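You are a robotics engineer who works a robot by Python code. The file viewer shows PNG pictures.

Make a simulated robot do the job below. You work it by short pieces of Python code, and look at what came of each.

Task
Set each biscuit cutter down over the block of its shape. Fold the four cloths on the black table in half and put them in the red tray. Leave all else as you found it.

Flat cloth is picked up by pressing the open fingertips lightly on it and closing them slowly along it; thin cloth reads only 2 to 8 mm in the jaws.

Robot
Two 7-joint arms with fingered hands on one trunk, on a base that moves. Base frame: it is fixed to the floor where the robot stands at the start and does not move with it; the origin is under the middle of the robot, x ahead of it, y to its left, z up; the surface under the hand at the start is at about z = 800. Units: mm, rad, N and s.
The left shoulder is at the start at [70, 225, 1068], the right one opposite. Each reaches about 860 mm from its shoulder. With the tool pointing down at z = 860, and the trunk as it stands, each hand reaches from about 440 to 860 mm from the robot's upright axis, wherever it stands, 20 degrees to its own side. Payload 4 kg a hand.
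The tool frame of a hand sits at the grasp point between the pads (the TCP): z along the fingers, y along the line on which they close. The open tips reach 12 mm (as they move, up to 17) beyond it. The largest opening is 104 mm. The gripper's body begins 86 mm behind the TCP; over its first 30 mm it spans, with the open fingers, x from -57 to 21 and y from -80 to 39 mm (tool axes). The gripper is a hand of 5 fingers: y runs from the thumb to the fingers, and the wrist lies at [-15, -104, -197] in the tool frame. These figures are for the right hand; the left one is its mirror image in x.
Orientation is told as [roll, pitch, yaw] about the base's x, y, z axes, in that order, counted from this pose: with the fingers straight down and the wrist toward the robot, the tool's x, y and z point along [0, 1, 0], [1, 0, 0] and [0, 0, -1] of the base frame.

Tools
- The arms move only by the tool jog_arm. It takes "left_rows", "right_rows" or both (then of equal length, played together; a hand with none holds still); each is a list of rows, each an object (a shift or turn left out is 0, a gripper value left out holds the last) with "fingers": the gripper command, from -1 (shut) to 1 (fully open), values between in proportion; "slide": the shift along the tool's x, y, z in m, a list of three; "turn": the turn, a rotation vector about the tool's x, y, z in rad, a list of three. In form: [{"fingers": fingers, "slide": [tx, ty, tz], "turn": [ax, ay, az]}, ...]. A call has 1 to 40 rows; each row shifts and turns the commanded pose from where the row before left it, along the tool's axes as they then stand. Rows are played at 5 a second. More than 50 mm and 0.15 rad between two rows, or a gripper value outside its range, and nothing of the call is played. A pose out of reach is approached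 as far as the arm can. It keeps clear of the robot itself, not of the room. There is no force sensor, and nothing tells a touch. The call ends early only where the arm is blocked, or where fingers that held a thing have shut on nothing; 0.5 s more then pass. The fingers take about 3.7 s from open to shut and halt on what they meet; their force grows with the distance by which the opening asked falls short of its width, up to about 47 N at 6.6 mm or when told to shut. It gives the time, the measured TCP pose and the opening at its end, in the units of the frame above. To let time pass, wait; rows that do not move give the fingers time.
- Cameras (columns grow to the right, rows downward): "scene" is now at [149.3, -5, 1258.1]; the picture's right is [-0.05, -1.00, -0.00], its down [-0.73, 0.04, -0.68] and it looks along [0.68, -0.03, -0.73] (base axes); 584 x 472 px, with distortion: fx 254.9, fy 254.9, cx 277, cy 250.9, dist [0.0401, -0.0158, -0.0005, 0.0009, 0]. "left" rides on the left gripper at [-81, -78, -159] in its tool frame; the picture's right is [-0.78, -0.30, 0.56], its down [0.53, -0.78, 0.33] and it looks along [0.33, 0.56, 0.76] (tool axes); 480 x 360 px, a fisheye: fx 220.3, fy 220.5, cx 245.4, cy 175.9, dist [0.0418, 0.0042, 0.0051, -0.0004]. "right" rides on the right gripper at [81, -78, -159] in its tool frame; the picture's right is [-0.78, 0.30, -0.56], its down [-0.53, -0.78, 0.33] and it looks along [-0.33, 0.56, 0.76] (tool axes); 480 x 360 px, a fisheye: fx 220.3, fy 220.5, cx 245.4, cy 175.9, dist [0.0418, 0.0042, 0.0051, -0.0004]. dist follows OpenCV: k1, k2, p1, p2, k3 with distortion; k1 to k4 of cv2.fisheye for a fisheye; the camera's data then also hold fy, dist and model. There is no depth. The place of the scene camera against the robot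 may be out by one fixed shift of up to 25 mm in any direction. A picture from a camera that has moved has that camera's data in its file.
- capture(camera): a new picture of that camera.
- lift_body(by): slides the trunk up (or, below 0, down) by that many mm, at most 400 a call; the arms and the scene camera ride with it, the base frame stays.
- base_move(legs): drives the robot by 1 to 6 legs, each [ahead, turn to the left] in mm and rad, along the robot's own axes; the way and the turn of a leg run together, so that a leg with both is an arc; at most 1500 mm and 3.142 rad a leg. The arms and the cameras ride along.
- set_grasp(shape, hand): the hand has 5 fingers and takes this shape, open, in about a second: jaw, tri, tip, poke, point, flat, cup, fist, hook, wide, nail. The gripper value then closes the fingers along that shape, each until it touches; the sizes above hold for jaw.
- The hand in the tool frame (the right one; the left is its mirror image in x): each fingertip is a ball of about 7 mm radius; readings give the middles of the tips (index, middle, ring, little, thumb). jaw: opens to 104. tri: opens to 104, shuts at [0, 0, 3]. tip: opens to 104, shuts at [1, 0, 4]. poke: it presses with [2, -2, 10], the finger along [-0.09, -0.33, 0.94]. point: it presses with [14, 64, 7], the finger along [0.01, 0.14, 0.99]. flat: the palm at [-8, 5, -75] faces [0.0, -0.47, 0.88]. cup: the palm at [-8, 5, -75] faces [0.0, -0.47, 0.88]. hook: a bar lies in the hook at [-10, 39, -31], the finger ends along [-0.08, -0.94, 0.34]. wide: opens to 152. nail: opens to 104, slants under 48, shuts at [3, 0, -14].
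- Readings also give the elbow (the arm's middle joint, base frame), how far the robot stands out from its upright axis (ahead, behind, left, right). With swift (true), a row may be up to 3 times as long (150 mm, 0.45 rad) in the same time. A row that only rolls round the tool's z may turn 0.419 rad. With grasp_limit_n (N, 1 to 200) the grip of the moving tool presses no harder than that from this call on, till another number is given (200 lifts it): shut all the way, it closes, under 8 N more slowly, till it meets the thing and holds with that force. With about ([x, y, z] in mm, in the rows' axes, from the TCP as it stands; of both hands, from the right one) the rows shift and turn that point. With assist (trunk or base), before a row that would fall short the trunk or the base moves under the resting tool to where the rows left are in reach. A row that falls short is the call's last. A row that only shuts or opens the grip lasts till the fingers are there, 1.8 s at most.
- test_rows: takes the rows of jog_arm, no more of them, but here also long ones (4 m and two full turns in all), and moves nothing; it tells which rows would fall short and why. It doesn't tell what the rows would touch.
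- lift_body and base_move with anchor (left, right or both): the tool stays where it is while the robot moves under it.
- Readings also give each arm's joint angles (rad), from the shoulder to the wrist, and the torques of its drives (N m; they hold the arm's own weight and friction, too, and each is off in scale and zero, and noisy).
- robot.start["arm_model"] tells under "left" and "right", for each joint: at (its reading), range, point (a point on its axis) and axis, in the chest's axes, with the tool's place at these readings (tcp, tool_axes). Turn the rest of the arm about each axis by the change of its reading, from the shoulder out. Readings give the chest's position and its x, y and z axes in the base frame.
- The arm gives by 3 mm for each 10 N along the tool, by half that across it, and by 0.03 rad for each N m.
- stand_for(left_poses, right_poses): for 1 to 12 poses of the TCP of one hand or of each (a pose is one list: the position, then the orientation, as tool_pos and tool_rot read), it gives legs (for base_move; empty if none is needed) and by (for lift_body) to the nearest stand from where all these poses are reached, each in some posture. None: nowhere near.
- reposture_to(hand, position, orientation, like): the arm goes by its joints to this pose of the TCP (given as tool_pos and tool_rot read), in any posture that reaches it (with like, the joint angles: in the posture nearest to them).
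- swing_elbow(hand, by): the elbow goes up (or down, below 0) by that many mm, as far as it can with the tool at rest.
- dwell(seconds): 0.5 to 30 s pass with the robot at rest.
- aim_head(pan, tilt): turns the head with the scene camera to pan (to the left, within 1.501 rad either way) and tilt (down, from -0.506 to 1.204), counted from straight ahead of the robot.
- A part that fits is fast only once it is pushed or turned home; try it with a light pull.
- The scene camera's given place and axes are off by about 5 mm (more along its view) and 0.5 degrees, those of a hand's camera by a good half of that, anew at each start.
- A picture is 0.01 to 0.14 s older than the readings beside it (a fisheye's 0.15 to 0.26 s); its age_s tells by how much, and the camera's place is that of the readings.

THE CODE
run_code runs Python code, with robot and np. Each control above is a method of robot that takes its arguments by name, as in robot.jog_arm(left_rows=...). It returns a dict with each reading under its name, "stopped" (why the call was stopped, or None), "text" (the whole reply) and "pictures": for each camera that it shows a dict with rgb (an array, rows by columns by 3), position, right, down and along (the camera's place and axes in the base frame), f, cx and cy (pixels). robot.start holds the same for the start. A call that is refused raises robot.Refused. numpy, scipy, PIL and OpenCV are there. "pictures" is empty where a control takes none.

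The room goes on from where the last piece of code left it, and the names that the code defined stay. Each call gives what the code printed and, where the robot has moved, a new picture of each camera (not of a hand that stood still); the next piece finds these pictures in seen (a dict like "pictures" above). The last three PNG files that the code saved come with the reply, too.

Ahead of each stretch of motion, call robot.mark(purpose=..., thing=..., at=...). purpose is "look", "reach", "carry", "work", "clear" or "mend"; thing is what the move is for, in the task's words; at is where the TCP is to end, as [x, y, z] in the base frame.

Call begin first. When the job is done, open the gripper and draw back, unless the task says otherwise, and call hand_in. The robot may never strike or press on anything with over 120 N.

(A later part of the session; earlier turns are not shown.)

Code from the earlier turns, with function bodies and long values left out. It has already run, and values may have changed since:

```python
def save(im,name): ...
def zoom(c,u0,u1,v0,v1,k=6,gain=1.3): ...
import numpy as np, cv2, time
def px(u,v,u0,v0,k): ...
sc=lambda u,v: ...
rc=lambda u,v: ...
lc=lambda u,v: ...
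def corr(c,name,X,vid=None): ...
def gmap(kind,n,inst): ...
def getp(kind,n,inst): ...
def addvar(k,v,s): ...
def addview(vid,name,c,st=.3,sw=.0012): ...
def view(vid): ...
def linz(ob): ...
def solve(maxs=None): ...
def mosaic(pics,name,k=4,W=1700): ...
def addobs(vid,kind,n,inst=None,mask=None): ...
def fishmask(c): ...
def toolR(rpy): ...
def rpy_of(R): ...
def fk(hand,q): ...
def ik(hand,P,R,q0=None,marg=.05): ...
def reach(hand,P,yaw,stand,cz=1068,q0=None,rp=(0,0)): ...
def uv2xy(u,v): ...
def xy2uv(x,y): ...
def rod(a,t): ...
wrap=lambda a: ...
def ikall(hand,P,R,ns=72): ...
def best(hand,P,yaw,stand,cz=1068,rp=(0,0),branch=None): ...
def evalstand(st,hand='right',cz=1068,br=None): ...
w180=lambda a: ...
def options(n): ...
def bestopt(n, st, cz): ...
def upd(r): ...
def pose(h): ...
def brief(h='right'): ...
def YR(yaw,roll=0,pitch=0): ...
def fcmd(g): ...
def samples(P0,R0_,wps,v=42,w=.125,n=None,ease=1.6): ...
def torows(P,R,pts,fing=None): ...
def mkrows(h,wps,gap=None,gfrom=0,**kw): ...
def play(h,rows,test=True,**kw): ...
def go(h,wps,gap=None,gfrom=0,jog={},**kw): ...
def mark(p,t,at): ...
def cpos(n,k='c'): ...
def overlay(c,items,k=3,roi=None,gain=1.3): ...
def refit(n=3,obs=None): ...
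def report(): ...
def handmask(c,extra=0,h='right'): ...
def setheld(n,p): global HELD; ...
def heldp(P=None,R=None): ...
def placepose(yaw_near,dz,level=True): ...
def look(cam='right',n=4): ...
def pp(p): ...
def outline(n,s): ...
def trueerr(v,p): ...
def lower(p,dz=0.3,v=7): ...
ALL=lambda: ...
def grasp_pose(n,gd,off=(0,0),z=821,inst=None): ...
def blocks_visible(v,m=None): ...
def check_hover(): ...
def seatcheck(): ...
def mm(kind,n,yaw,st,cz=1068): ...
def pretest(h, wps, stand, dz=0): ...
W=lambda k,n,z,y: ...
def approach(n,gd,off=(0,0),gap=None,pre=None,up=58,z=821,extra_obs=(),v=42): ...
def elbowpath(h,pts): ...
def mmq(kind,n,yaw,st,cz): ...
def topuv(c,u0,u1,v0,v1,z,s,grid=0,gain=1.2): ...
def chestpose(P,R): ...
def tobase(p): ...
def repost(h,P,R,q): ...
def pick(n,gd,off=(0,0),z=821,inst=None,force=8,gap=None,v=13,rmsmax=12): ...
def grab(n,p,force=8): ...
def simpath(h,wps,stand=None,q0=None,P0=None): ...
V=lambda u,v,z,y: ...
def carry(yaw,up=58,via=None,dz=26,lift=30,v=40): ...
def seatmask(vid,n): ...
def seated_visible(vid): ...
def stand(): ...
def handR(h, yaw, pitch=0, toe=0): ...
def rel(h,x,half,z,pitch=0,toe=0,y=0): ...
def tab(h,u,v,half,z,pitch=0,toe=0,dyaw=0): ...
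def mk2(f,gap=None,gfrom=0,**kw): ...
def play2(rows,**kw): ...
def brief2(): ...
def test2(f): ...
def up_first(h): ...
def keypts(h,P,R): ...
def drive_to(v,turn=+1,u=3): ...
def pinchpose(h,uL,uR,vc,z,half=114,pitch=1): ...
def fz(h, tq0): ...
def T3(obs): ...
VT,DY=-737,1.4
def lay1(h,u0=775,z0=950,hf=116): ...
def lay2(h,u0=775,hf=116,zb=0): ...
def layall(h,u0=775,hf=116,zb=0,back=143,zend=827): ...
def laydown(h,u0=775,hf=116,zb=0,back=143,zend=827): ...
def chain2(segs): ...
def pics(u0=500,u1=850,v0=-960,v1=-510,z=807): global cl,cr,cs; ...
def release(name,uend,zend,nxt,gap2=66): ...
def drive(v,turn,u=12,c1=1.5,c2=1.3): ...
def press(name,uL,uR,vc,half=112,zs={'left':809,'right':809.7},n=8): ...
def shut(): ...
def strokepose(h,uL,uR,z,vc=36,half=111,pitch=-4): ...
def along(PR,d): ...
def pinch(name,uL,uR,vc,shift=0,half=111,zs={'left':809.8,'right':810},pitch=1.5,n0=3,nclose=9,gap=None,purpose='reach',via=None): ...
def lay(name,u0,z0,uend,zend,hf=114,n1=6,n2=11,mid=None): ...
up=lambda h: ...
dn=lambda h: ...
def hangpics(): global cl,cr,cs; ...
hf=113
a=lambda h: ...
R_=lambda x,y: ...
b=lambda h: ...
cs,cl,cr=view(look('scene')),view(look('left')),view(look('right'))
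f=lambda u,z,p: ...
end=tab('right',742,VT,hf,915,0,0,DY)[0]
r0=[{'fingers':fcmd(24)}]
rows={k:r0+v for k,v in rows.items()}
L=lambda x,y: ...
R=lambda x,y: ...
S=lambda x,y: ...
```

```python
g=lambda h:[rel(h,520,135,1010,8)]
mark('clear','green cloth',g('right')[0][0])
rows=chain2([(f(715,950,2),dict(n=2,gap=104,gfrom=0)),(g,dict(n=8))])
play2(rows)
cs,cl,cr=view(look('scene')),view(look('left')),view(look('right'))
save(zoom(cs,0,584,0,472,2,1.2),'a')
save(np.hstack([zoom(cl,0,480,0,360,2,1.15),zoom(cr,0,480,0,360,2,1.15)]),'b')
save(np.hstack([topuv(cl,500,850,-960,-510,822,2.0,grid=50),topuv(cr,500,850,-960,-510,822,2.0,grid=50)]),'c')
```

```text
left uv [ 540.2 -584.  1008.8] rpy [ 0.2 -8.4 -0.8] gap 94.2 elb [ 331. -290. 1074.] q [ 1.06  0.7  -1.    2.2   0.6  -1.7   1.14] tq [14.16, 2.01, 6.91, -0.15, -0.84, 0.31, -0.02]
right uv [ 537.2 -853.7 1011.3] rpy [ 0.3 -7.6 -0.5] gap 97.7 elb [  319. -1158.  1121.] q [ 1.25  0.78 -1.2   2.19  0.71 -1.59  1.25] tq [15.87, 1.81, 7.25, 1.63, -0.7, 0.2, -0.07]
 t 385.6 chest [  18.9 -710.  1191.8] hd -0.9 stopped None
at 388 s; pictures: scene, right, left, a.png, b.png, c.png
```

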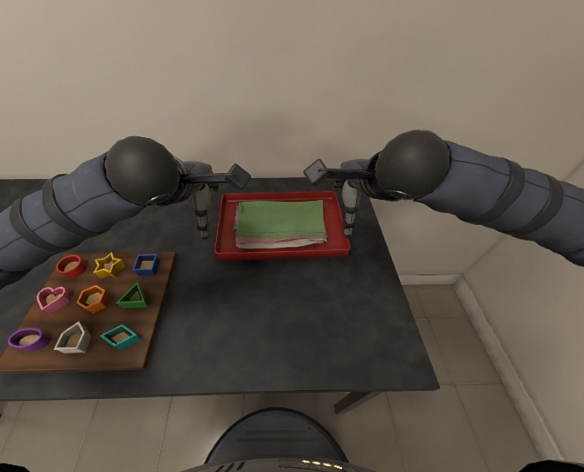

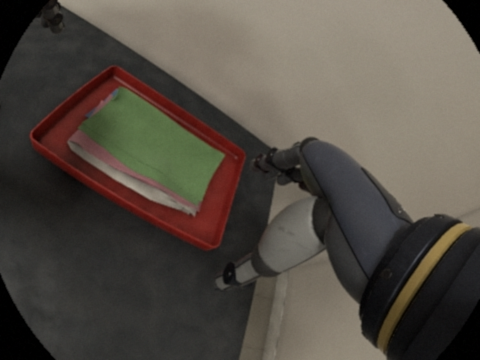

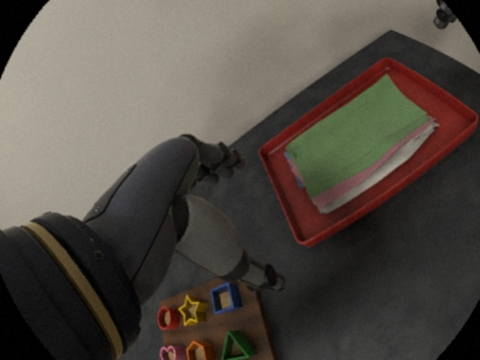

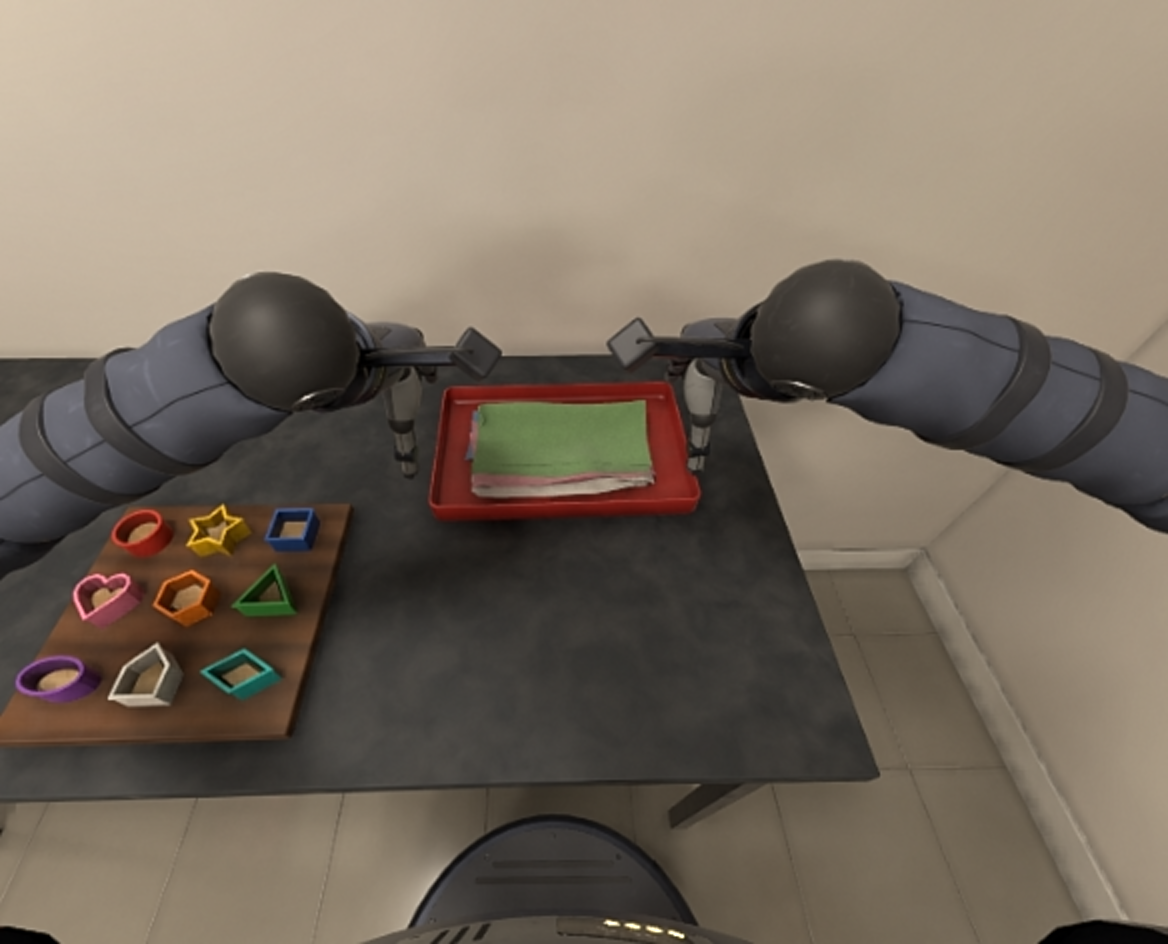

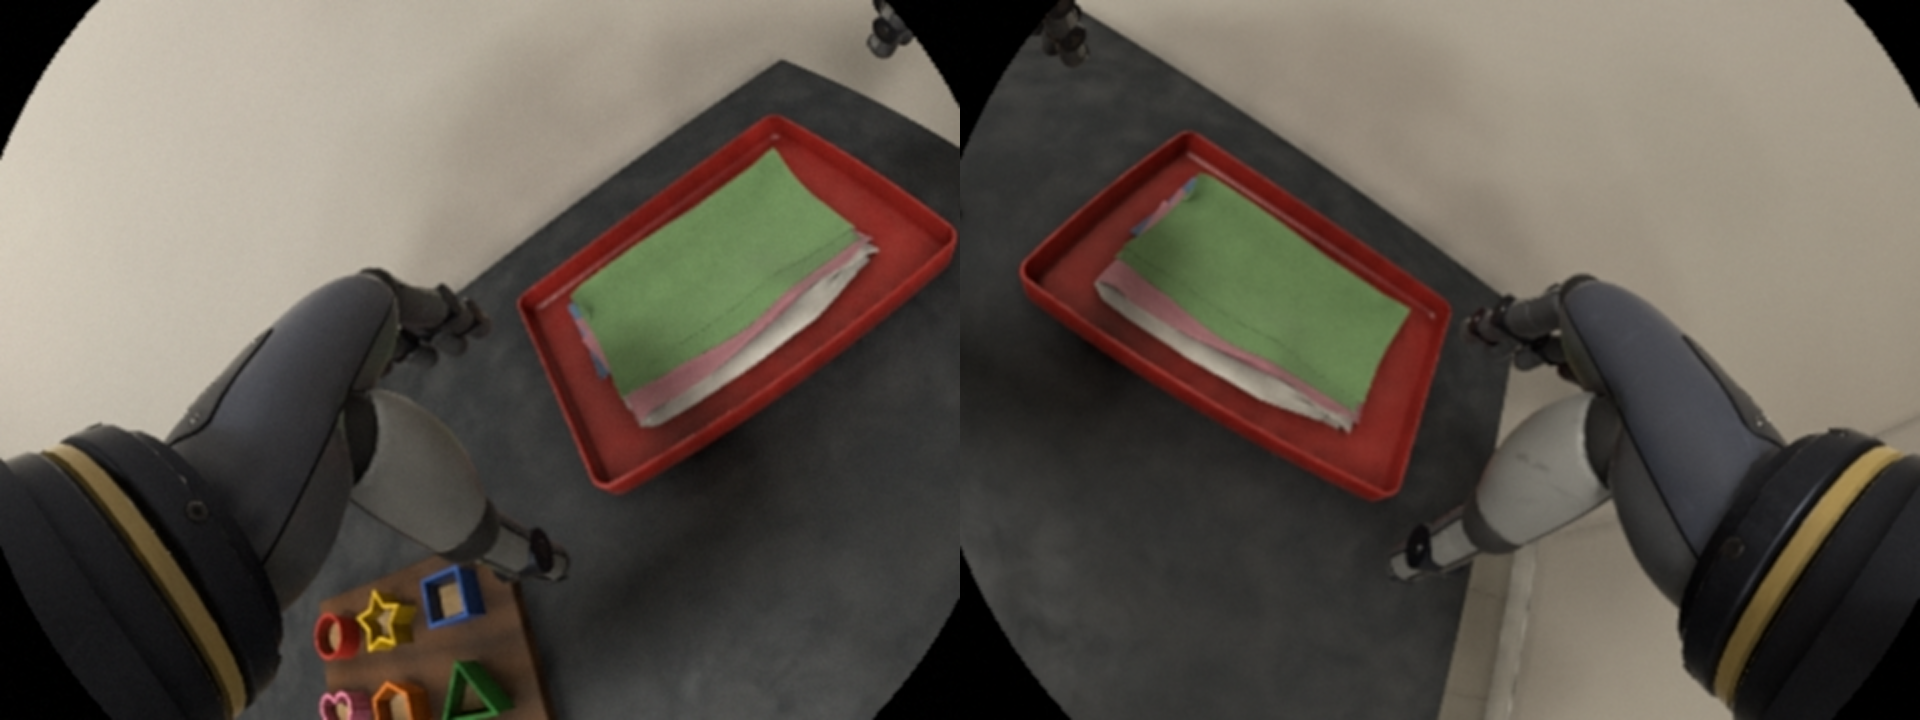

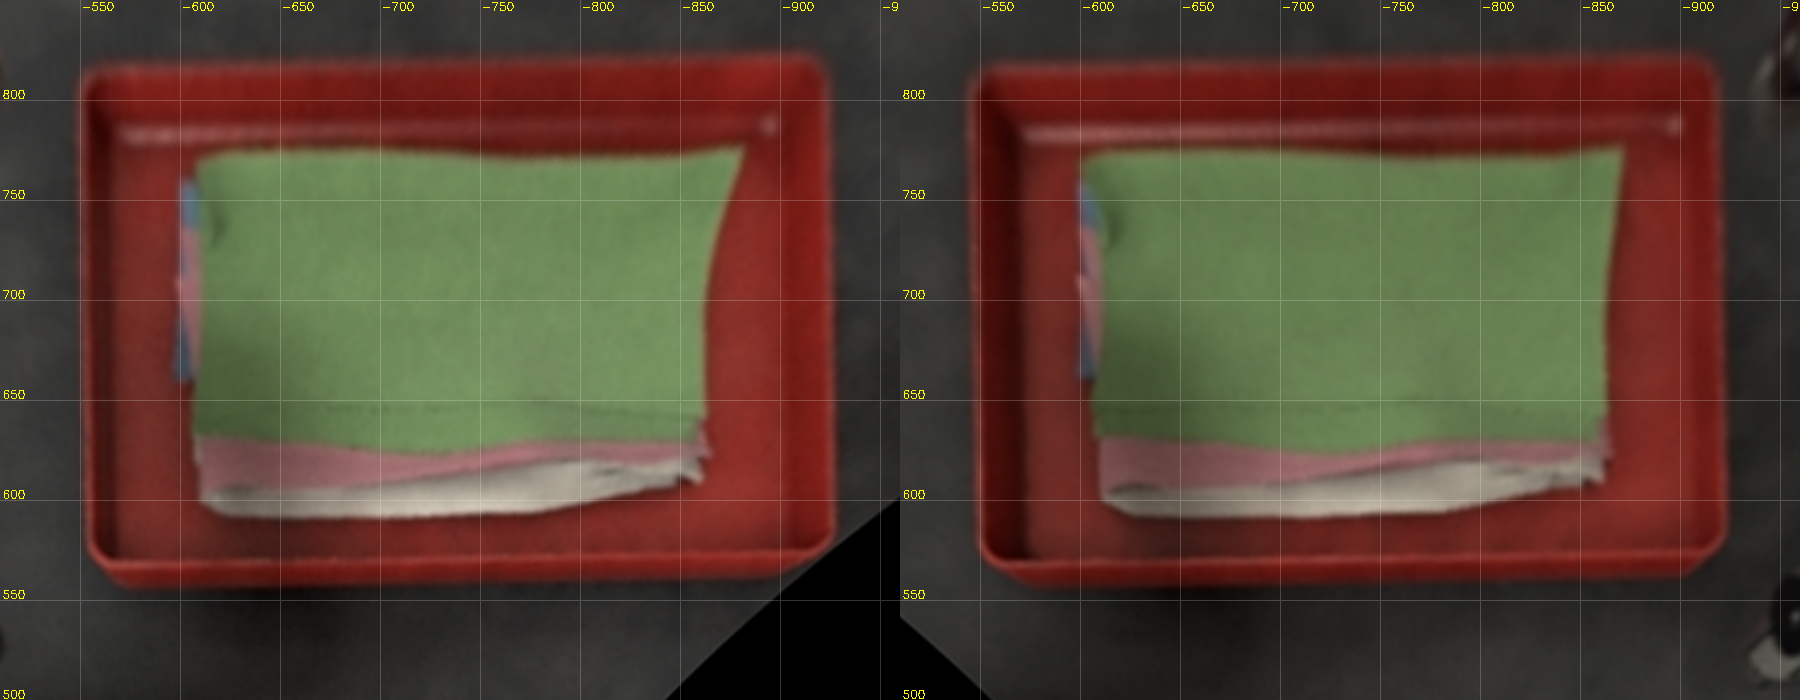

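```python
cs=view(look('scene'))
save(zoom(cs,0,190,240,380,6,1.3),'a')
try:
    im=overlay(cs,ALL(),6)
    print(type(im), getattr(im,'shape',None))
    save(im[240*6:380*6,0:190*6],'b')
except Exception as e:
    print('overlay',repr(e))
s0=robot.start['pictures']['scene']
save(cv2.resize(s0['rgb'],None,fx=2,fy=2,interpolation=cv2.INTER_CUBIC),'c')
```

```text
<class 'numpy.ndarray'> (2832, 3504, 3)
at 390 s; pictures: a.png, b.png, c.png
```

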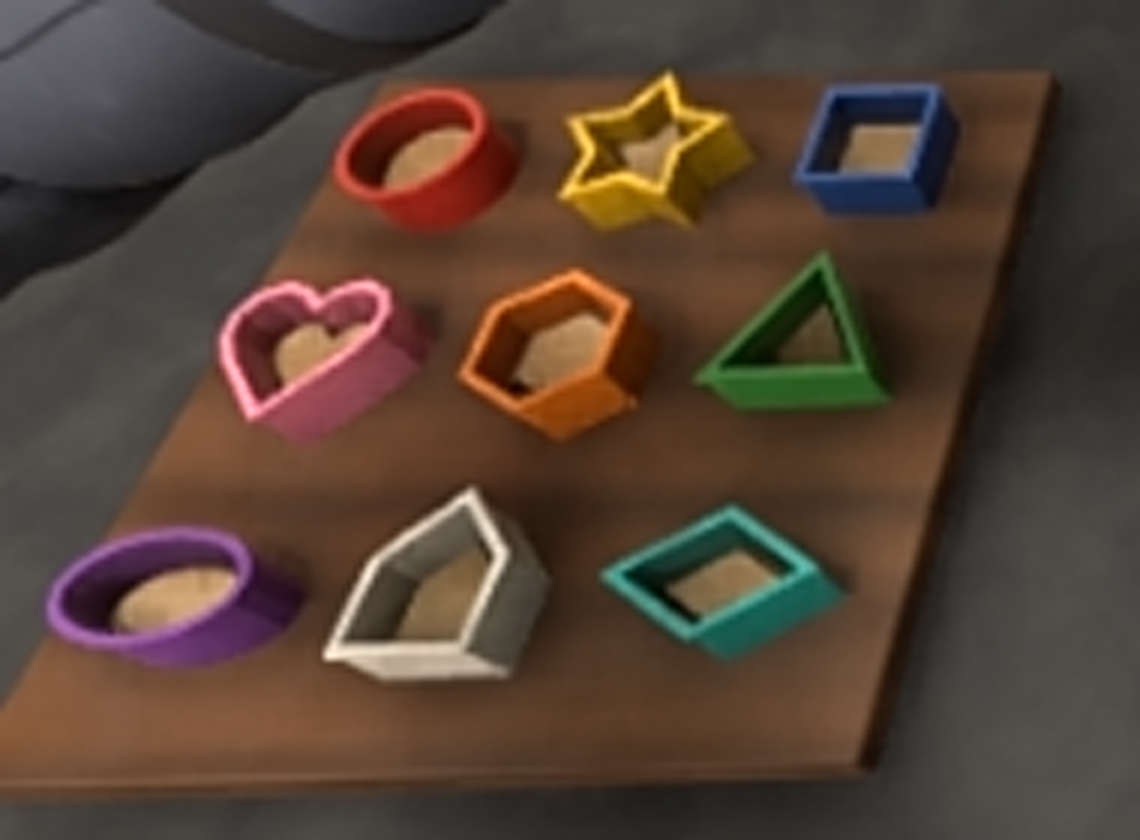

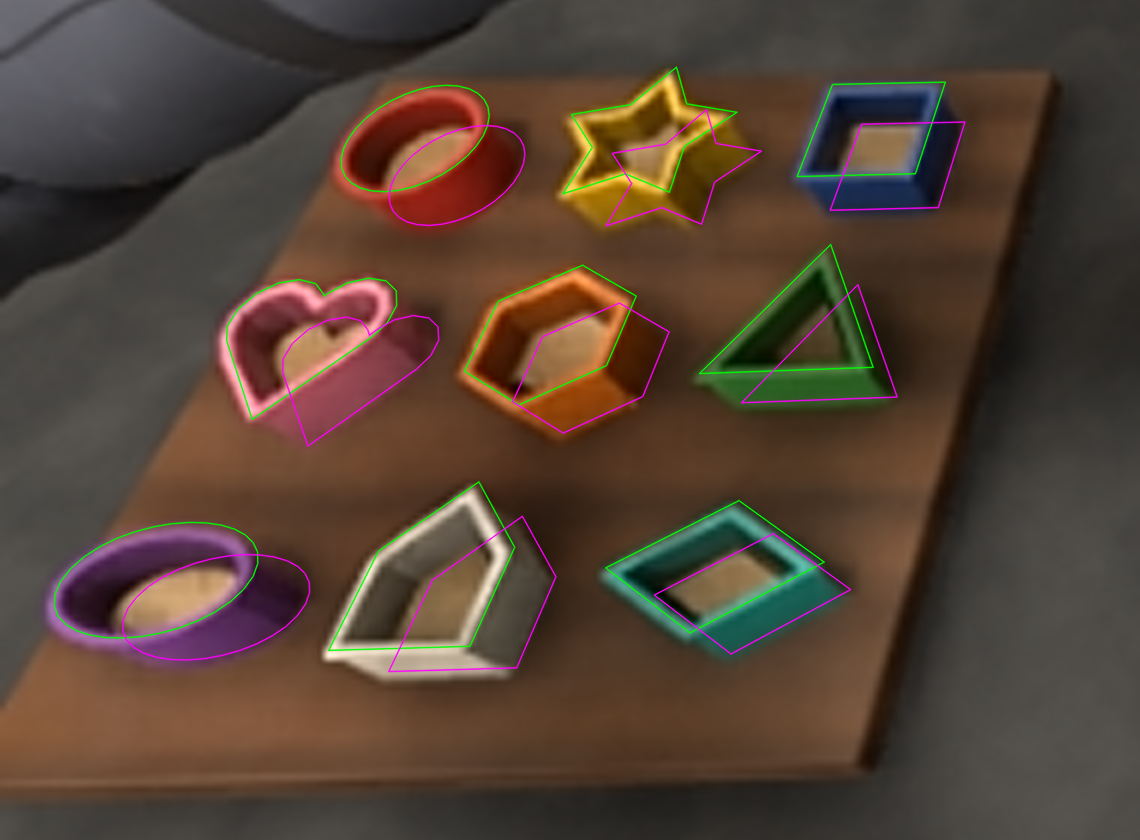

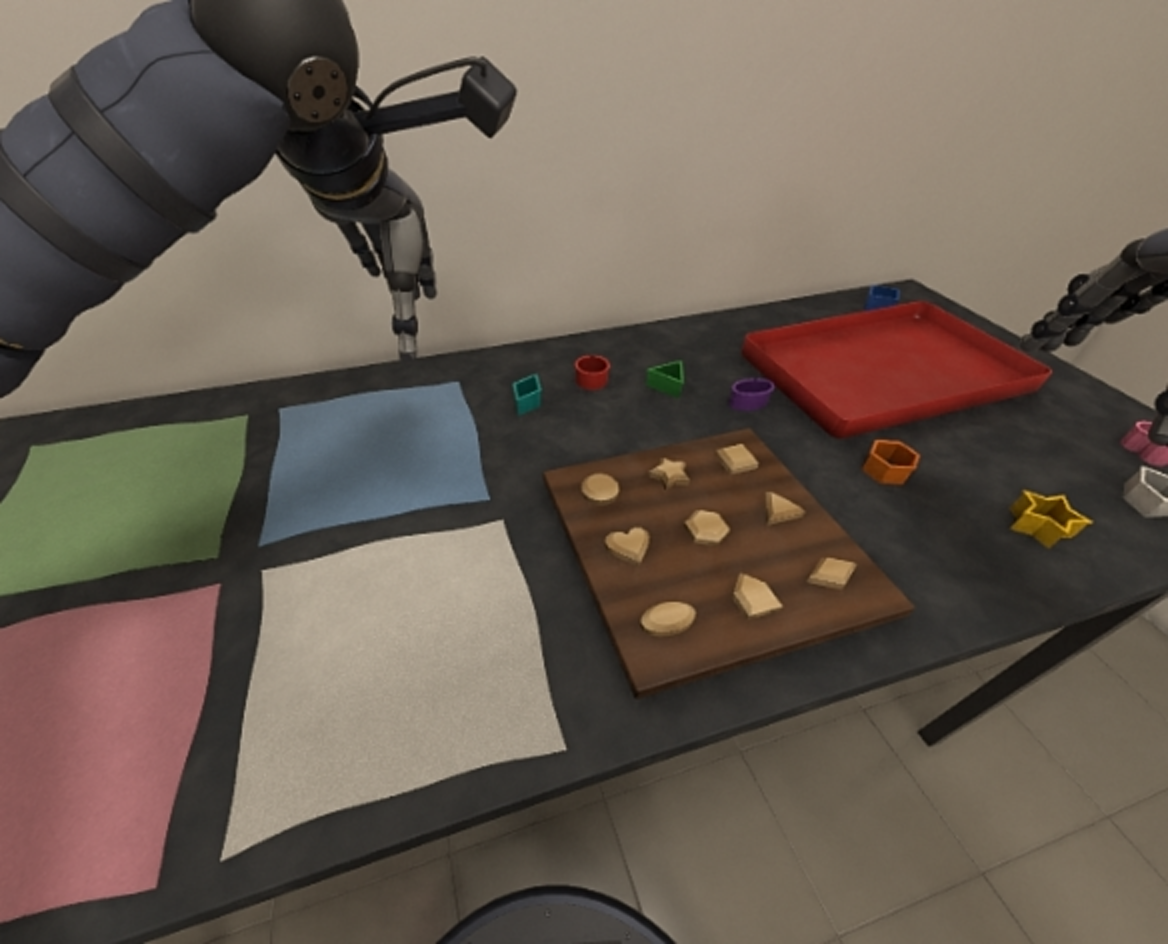

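```python
s0v=view(s0)
save(np.hstack([topuv(s0v,480,880,-980,-490,833,2.0,grid=50),topuv(cs,480,880,-980,-490,833,2.0,grid=50)]),'a')
```

```text
Traceback (most recent call last):
  File "code143", line 1, in <module>
    s0v=view(s0)
TypeError: unhashable type: 'dict'
at 390 s; pictures: none, as the robot has not moved
```

```python
print([k for k in s0 if k!='rgb'], [k for k in cs if k!='rgb'])
d=dict(cs); d.update(s0)
save(np.hstack([topuv(d,480,880,-980,-490,833,2.0,grid=50),topuv(cs,480,880,-980,-490,833,2.0,grid=50)]),'a')
```

```text
['position', 'right', 'down', 'along', 'f', 'cx', 'cy', 'fy', 'dist', 'model', 'age_s'] ['position', 'right', 'down', 'along', 'f', 'cx', 'cy', 'fy', 'dist', 'model', 'age_s']
at 390 s; pictures: a.png
```

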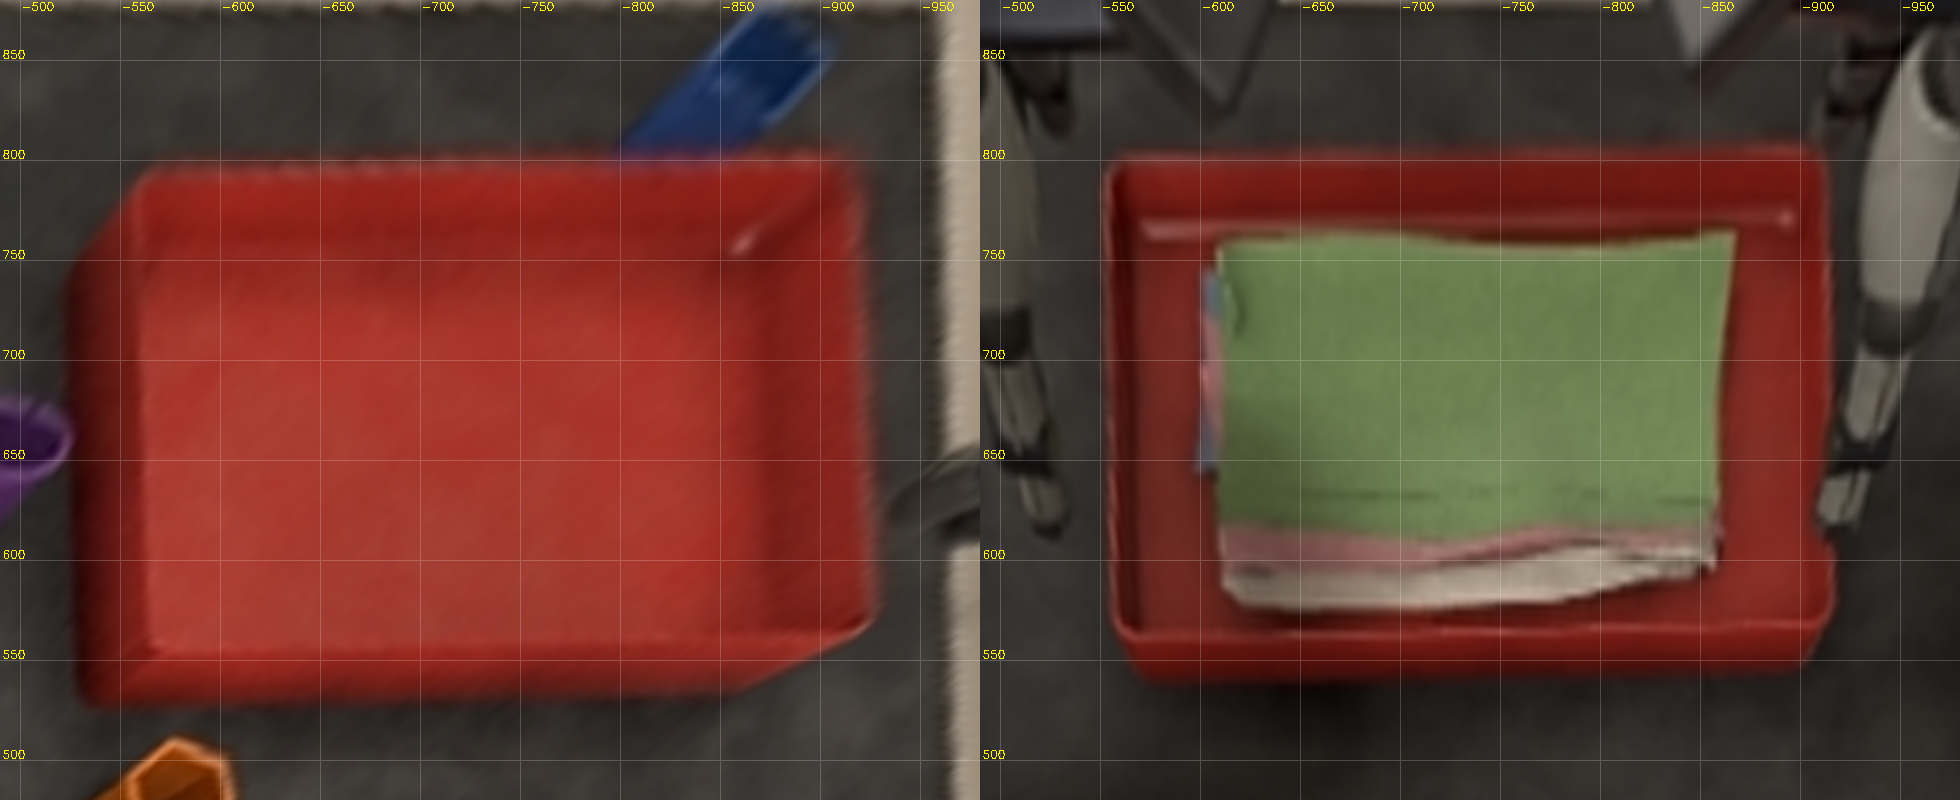

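Request:
hand_in()

```text
Handed in.
```

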